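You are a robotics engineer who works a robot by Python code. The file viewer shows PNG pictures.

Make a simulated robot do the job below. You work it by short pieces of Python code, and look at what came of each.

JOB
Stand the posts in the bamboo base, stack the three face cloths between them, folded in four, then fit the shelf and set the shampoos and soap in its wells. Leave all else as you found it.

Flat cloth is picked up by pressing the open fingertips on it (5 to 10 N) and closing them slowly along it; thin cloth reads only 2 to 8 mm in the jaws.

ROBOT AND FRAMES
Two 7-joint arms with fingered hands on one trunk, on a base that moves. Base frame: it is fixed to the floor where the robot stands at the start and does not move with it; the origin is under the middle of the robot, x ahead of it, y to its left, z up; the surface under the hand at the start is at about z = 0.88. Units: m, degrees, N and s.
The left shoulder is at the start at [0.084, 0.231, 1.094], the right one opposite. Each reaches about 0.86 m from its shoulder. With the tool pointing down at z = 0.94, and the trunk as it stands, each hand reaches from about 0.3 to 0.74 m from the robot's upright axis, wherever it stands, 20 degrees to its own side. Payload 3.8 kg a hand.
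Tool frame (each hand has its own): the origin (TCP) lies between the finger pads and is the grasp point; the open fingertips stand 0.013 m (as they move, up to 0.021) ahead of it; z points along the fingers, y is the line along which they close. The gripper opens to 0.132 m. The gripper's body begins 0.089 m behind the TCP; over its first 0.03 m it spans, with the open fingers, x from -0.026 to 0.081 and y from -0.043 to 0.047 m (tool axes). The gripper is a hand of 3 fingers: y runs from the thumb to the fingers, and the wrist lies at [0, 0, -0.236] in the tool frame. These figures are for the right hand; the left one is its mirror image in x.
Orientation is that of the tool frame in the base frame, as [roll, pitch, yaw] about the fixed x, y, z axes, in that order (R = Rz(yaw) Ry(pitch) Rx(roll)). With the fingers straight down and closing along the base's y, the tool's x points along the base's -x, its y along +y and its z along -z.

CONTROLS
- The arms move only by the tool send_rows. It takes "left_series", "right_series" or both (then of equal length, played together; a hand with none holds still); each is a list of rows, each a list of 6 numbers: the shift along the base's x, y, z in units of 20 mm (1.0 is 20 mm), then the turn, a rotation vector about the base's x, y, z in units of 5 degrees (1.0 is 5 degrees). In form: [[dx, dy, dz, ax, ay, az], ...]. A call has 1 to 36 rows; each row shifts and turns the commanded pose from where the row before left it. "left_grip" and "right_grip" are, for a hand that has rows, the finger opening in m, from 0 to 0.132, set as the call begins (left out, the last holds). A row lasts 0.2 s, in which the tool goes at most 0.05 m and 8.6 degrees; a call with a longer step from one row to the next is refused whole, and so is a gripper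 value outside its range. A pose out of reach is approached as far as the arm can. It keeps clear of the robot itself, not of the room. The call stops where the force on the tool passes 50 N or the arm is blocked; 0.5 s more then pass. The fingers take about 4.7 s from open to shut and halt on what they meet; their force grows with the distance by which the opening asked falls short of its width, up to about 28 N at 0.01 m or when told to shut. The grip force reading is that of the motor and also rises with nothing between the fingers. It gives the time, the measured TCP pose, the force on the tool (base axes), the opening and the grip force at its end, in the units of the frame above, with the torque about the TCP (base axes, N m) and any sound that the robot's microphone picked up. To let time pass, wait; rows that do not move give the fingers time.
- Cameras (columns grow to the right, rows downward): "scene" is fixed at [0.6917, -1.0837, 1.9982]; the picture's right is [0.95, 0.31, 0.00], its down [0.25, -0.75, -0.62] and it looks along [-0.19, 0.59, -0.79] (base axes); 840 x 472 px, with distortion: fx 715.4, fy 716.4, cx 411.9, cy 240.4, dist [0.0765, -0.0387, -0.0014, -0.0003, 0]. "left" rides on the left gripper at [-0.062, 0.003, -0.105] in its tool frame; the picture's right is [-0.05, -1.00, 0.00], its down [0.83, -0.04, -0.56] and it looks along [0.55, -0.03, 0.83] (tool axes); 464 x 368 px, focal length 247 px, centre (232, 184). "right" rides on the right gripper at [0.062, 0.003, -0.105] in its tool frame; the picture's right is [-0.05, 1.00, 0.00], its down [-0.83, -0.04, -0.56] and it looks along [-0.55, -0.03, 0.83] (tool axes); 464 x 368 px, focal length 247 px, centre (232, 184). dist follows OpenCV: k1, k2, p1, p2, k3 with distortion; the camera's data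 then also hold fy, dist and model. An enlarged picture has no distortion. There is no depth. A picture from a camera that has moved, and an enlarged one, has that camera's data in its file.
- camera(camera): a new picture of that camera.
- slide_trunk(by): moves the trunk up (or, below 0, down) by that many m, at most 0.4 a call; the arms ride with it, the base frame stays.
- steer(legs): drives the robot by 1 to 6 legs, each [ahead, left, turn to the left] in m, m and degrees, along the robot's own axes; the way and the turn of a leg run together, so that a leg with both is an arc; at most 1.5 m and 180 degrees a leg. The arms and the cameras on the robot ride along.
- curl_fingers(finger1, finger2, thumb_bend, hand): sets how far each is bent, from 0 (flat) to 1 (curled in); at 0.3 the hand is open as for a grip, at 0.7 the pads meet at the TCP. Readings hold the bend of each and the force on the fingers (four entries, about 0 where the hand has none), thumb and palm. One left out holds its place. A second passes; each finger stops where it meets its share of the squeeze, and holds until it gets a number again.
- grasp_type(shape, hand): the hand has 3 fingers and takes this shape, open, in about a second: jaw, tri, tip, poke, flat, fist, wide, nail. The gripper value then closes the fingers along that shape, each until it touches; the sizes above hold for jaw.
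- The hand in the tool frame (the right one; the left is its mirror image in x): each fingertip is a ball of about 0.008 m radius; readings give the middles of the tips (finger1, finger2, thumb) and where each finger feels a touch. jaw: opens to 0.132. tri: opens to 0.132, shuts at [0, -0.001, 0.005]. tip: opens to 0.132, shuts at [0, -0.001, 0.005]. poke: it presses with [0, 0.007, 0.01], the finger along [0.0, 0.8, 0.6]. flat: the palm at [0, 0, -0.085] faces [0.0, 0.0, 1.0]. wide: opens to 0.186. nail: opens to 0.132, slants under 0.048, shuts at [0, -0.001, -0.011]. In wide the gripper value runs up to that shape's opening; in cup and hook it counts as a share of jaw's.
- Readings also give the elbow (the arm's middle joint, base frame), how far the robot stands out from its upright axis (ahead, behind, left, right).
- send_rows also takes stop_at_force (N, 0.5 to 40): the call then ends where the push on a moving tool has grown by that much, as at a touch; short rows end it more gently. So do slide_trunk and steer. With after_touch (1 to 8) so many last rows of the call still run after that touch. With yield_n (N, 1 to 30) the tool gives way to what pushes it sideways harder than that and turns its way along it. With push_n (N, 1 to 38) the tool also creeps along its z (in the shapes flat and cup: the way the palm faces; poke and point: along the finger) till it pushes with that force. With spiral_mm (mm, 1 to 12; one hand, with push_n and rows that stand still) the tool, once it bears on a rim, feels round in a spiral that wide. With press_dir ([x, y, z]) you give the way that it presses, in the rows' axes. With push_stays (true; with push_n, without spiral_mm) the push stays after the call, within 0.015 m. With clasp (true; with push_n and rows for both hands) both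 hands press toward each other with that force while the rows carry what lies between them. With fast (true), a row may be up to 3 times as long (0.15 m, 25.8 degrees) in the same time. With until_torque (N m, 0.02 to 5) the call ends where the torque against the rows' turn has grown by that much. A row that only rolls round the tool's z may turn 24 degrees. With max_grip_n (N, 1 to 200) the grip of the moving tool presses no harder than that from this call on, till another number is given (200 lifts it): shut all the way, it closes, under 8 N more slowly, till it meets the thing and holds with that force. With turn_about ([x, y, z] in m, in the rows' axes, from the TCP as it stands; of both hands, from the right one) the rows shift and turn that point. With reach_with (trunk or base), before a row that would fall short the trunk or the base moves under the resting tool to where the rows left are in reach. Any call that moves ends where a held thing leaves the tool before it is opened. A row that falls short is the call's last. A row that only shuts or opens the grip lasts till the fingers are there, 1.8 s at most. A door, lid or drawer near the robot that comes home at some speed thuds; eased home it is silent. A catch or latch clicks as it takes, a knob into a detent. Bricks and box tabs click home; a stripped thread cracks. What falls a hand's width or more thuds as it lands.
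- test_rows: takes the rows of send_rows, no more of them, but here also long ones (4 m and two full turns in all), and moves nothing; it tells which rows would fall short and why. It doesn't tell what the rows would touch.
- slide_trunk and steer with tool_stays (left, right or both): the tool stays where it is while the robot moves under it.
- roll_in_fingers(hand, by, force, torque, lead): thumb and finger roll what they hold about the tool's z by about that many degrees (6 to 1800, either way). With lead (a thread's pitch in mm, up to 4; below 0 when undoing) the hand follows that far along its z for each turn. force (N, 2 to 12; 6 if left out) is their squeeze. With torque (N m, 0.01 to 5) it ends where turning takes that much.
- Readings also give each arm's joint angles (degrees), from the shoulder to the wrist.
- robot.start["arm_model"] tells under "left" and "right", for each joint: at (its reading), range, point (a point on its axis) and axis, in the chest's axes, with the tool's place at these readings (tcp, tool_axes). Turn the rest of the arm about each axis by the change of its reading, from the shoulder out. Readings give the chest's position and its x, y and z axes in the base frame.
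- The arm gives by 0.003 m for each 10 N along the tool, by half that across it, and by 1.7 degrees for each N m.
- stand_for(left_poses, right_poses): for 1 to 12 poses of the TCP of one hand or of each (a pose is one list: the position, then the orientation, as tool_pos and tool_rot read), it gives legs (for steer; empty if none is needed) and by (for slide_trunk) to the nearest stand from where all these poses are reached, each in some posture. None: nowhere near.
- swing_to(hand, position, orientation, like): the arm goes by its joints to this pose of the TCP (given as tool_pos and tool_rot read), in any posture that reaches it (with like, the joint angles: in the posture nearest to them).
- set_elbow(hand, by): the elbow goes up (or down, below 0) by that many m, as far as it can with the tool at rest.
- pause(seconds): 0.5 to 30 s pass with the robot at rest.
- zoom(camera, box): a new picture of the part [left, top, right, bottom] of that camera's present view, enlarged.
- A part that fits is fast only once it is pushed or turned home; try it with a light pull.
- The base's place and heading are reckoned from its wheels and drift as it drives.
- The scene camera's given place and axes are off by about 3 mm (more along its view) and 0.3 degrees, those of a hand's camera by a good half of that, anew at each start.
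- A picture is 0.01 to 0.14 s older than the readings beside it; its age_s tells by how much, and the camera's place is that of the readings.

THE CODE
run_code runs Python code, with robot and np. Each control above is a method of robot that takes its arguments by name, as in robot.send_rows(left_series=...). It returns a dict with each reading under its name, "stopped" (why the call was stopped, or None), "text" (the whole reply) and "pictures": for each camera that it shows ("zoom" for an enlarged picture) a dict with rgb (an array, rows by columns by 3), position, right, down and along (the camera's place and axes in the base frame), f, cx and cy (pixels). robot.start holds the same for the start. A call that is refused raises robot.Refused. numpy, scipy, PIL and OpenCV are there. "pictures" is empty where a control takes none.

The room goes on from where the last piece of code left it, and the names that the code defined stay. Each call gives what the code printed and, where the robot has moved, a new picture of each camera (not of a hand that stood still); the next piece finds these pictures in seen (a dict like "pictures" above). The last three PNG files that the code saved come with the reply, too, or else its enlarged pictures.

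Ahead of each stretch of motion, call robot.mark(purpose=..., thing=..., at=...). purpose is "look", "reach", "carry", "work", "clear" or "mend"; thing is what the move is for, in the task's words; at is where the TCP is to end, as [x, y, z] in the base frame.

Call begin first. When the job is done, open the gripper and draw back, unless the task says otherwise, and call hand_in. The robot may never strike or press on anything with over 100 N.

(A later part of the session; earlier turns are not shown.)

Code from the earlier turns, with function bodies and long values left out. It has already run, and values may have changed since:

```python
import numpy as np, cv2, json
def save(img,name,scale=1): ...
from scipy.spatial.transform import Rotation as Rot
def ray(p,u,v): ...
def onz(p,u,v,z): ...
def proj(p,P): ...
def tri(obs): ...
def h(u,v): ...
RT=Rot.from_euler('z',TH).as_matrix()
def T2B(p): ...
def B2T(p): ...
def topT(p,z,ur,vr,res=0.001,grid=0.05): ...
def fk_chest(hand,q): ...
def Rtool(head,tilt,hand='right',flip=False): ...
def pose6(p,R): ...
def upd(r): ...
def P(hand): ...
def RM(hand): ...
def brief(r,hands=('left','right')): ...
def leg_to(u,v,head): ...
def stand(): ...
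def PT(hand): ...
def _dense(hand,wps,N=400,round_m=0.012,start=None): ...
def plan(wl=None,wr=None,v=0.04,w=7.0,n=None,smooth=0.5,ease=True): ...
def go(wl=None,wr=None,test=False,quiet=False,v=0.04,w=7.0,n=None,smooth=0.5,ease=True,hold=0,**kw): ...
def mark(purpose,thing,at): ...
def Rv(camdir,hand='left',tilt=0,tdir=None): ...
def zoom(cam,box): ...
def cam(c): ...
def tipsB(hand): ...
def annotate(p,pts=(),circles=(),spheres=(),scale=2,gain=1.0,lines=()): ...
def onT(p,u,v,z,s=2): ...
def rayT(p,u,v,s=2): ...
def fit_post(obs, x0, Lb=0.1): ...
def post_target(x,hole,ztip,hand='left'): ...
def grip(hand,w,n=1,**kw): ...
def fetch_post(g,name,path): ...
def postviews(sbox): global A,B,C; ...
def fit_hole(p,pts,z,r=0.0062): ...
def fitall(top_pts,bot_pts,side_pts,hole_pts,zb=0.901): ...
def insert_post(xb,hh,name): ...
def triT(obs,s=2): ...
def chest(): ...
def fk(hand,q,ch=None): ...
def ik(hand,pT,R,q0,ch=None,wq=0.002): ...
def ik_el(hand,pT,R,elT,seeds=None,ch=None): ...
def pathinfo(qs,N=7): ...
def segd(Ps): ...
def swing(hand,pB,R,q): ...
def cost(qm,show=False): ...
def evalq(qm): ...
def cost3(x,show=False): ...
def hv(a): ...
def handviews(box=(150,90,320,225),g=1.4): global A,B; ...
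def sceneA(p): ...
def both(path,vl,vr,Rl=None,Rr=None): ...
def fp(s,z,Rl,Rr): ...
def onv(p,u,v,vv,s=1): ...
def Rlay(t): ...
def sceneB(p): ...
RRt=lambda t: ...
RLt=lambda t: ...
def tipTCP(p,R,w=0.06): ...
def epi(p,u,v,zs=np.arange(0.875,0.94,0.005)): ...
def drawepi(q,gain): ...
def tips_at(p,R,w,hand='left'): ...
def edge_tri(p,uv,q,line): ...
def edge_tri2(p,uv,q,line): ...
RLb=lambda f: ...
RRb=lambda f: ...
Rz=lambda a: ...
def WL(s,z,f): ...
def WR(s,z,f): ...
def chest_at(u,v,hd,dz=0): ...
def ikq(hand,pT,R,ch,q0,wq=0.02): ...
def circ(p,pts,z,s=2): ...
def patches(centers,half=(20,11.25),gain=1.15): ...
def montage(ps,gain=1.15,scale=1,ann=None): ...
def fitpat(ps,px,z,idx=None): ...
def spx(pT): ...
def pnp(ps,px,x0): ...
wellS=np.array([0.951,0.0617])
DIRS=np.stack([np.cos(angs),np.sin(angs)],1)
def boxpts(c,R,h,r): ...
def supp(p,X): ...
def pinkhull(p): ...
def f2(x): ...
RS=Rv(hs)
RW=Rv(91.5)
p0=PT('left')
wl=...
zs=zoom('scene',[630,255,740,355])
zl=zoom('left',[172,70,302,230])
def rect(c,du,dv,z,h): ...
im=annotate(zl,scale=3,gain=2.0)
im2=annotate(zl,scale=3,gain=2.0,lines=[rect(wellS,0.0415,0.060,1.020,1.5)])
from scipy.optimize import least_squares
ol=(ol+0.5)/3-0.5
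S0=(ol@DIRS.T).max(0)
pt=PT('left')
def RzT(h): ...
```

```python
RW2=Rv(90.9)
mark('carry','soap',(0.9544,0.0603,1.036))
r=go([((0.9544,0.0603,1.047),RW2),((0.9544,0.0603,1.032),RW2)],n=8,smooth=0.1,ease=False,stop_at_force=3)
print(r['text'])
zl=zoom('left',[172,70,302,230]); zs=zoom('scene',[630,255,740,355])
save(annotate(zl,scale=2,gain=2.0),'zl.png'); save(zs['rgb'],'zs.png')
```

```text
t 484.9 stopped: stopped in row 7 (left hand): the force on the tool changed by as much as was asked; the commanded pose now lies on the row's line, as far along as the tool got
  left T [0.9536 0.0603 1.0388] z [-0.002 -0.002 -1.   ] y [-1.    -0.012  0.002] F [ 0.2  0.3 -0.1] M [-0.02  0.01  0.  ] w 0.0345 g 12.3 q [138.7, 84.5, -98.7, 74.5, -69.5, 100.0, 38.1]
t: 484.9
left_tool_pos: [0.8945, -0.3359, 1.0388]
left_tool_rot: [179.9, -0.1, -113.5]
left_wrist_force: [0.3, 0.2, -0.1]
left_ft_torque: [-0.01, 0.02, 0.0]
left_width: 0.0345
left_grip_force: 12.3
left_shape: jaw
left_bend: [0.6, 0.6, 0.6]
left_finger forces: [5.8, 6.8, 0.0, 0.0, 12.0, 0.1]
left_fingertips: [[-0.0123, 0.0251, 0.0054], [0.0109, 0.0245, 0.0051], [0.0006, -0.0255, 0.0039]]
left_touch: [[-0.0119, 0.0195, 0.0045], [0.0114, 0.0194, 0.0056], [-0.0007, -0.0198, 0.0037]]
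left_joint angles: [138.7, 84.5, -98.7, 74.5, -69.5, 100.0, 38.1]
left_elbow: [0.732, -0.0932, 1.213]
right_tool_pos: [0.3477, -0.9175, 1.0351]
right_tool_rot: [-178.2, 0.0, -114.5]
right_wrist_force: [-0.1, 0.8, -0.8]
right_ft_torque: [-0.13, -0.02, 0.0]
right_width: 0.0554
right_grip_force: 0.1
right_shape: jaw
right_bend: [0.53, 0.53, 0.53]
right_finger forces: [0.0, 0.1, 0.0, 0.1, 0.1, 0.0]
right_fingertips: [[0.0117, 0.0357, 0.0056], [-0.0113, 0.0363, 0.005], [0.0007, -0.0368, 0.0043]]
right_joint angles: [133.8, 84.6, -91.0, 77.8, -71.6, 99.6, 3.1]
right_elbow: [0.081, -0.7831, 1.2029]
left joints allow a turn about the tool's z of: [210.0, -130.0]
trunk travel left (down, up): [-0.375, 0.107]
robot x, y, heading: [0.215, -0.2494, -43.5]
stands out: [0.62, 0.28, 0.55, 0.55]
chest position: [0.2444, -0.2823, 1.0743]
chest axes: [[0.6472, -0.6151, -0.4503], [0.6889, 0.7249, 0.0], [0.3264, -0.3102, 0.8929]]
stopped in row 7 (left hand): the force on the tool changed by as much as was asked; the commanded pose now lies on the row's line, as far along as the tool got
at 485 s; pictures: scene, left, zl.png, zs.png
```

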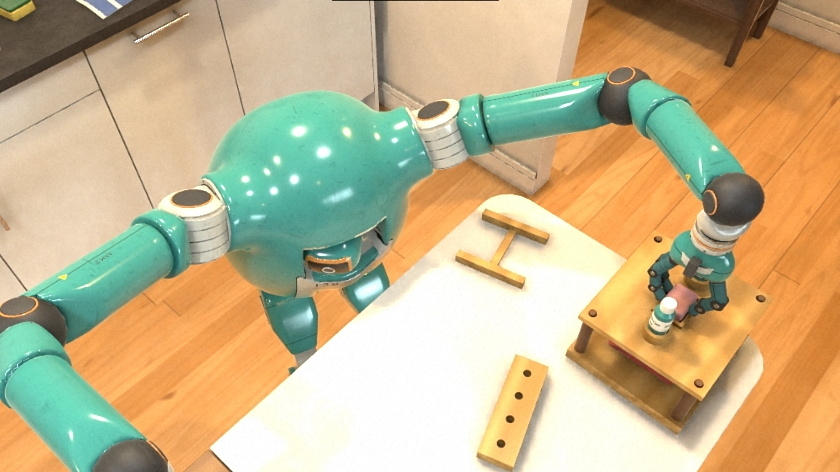

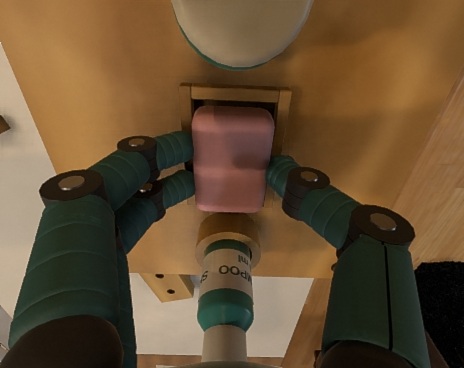

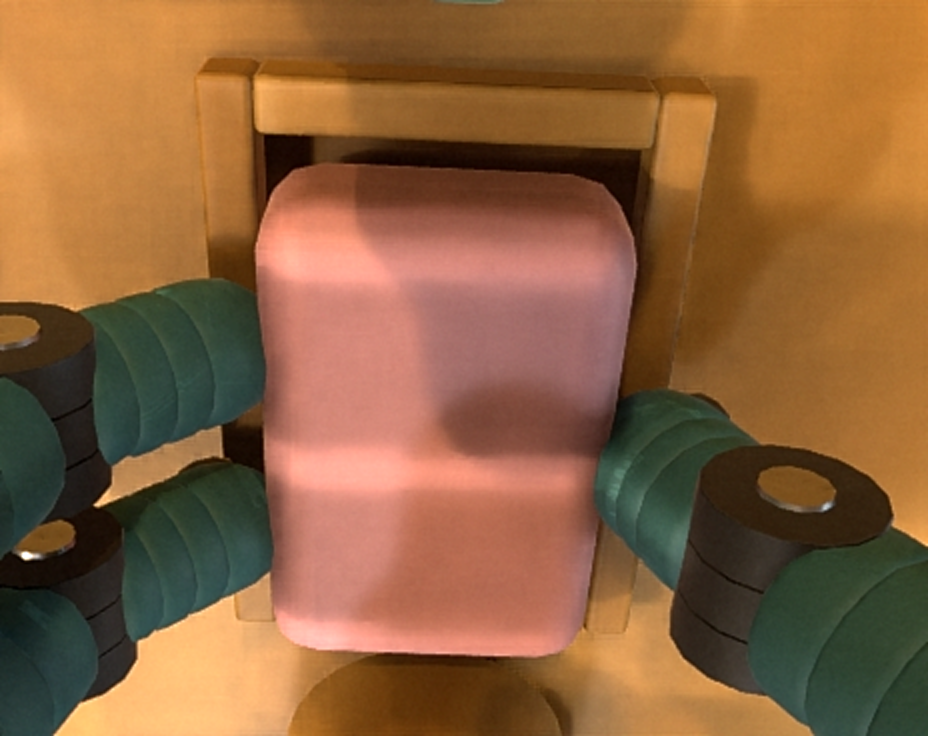

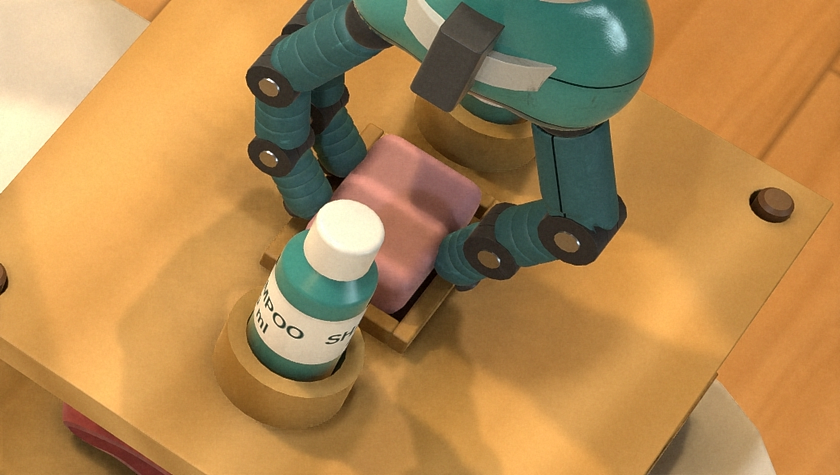

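```python
mark('clear','soap',(0.72,0.05,1.075))
r=upd(robot.send_rows(left_series=[[0]*6]*2,left_grip=0.056)); brief(r,['left'])
zl=zoom('left',[172,70,302,230]); save(annotate(zl,scale=2,gain=2.0),'zl.png')
pt=PT('left')
wl=[((pt[0],pt[1],1.068),RW2),((0.92,0.0603,1.078),RW2),((0.83,0.059,1.078),RW2),((0.72,0.05,1.075),Rv(80))]
go(wl,test=True,v=0.03)
if r['left_width']>0.045:
    r=go(wl,v=0.03,smooth=0.3)
    zs=zoom('scene',[630,255,740,355]); save(zs['rgb'],'zs.png')
```

```text
t 486.2 stopped: None
  left T [0.9536 0.0602 1.0388] z [ 0.    -0.002 -1.   ] y [-1.    -0.012 -0.   ] F [ 0.1  0.2 -0.3] M [-0.01  0.01  0.  ] w 0.0545 g 0.1 q [138.7, 84.6, -98.7, 74.6, -69.6, 100.0, 38.1]
11 rows; every row is in reach
left fingertips at the last pose, as now bent (base frame): [[0.655, -0.22, 1.07], [0.642, -0.24, 1.07], [0.707, -0.27, 1.071]]
t 488.8 stopped: None
  left T [0.72   0.0504 1.0748] z [ 0.002  0.001 -1.   ] y [-0.985  0.17  -0.002] F [ 0.2 -0.  -0.4] M [0.01 0.03 0.  ] w 0.0548 g 0.0 q [149.6, 106.8, -84.3, 124.5, -54.4, 109.4, 63.7]
at 489 s; pictures: scene, left, zl.png, zs.png
```

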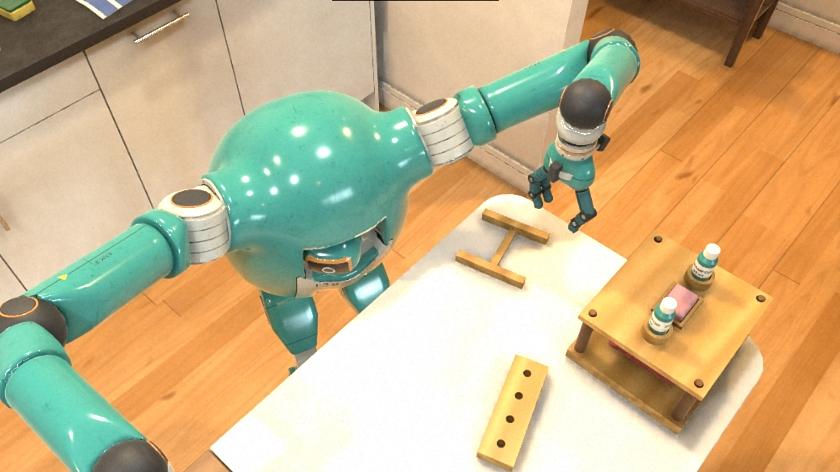

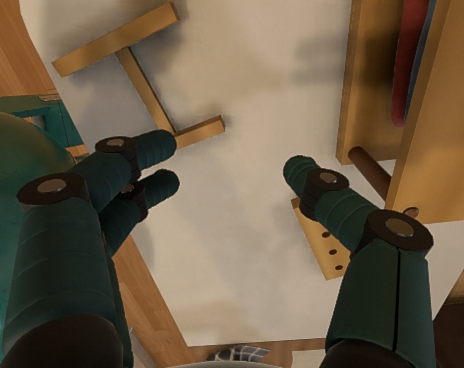

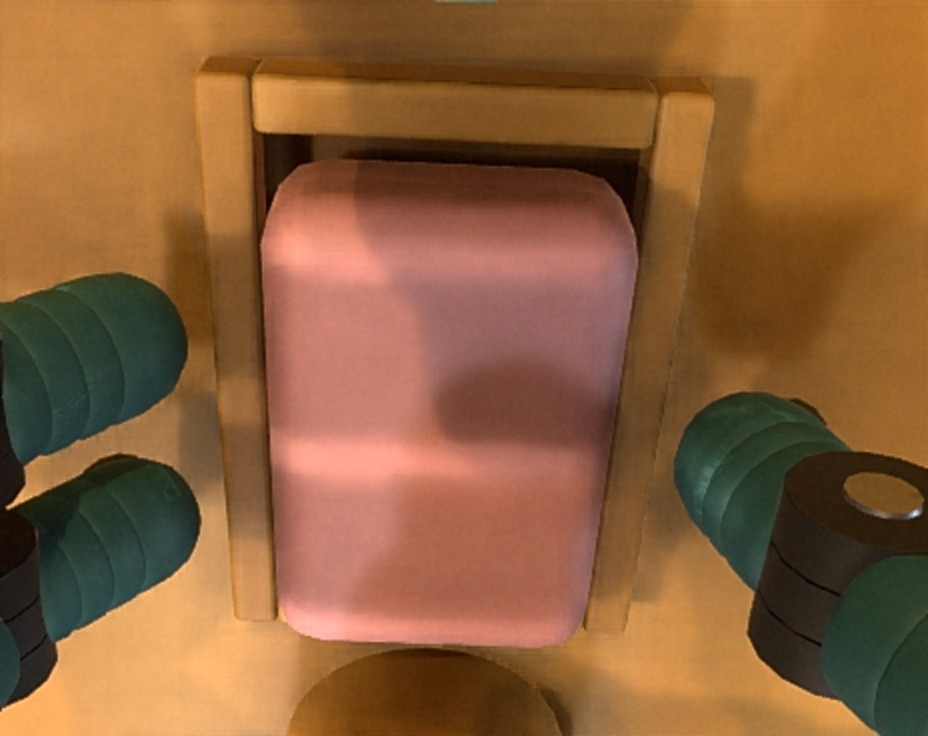

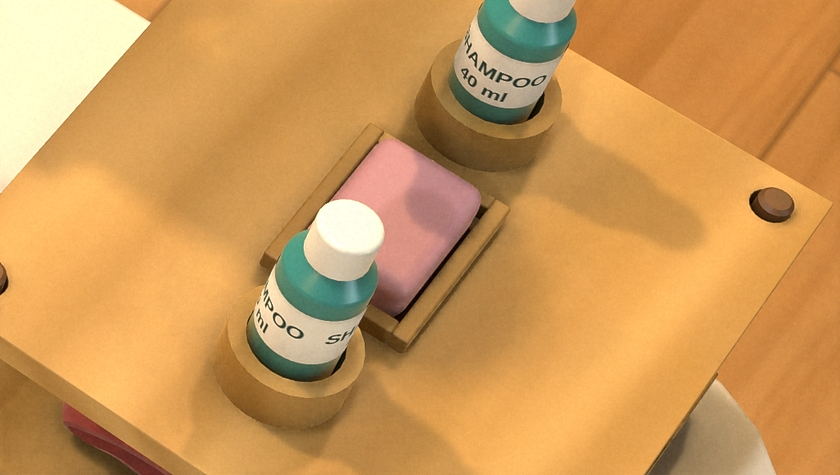

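```python
s=cam('scene'); s0=robot.start['pictures']['scene']
save(np.vstack([s0['rgb'],s['rgb']]),'cmp.png',1.5)
z=zoom('scene',[550,220,790,440]); save(z['rgb'],'z.png',1.5)
zl=zoom('left',[300,0,464,230]); save(annotate(zl,scale=2,gain=1.8),'zl.png')
```

```text
at 489 s; pictures: cmp.png, z.png, zl.png
```

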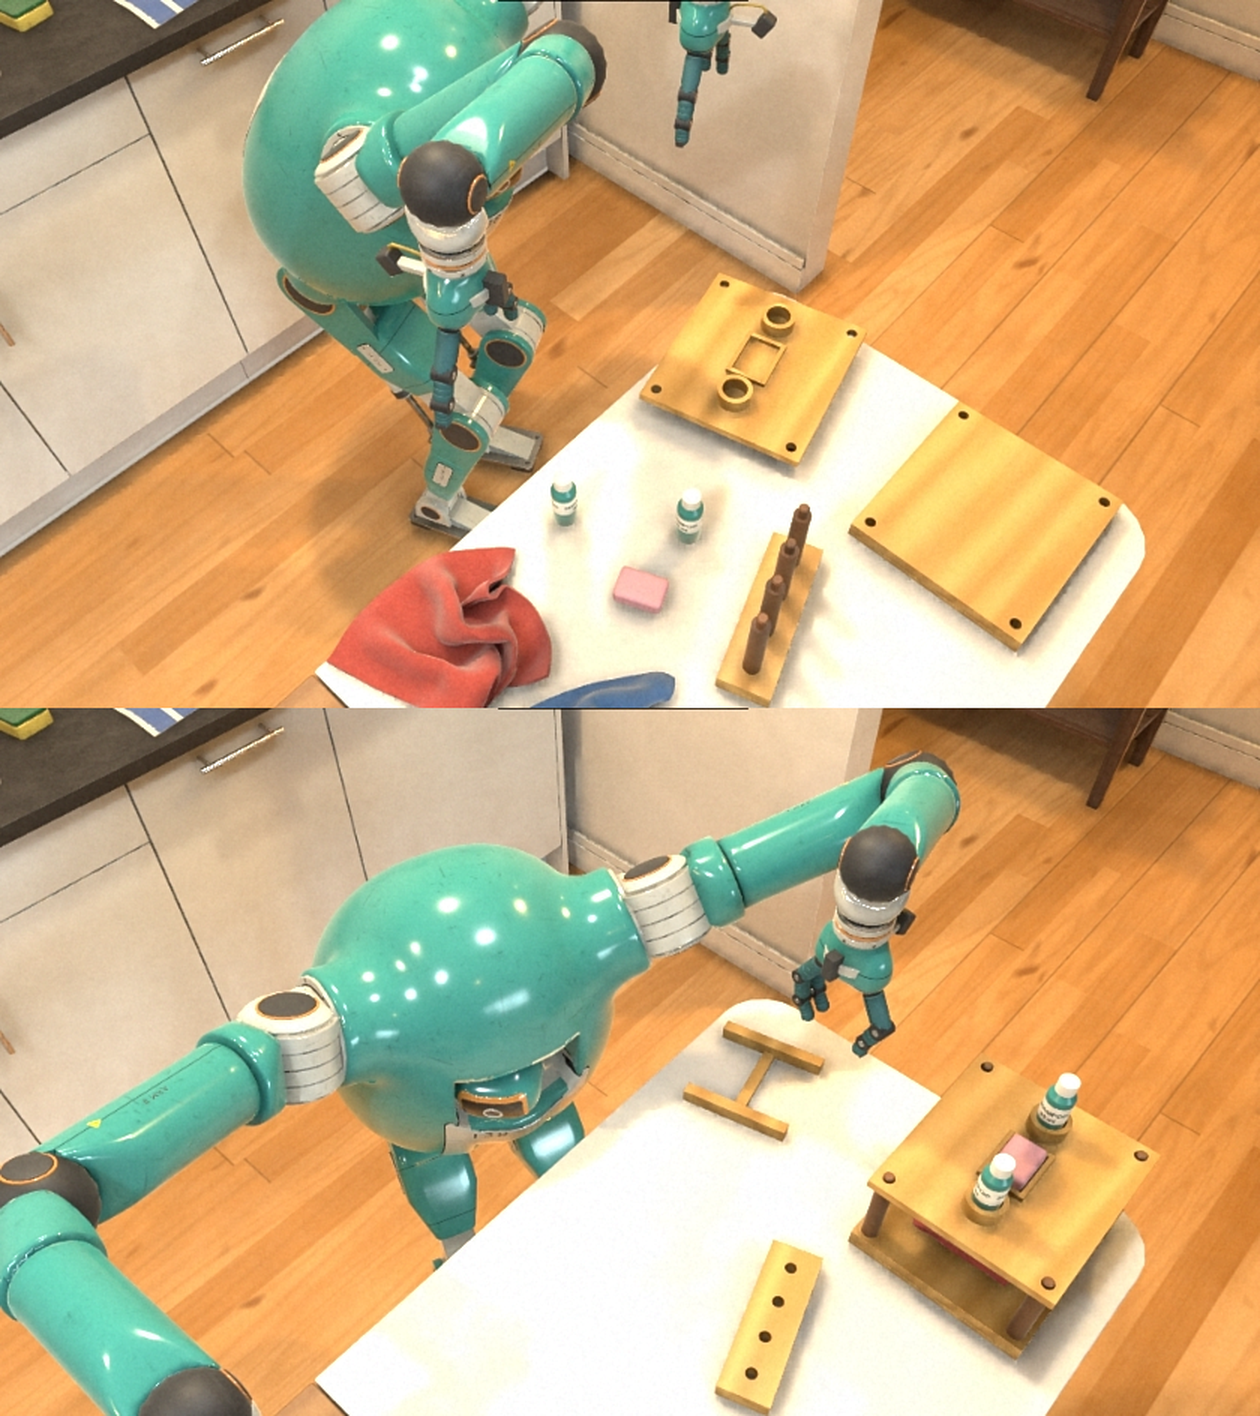

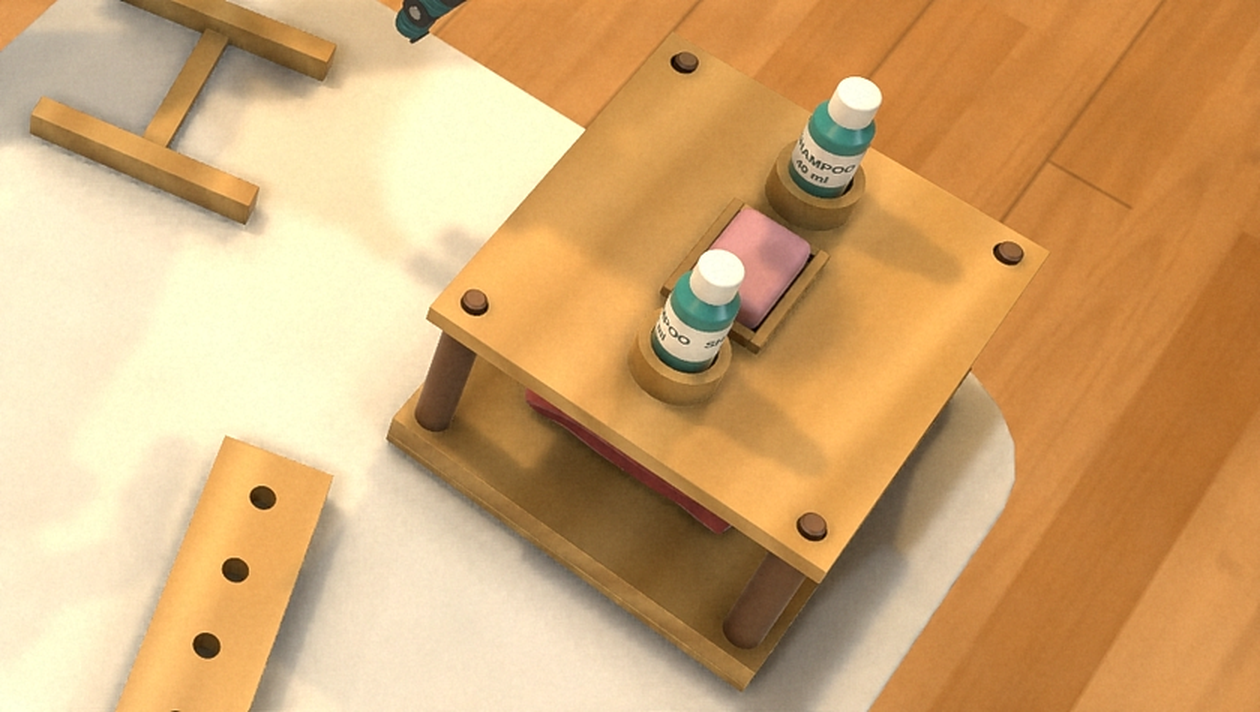

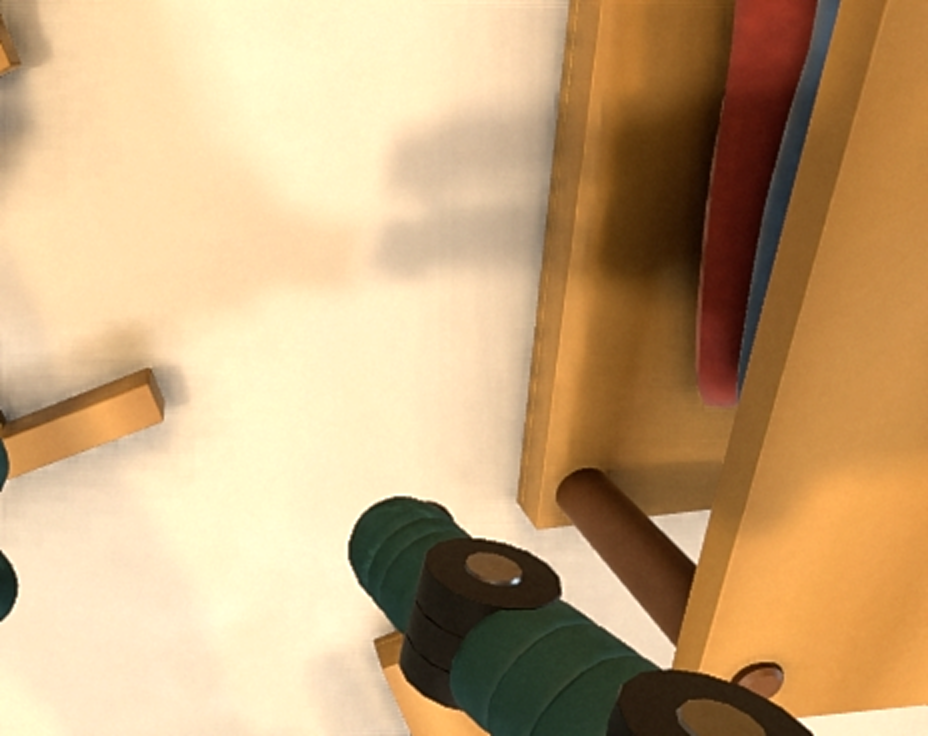

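Request:
hand_in()

```text
Handed in.
```

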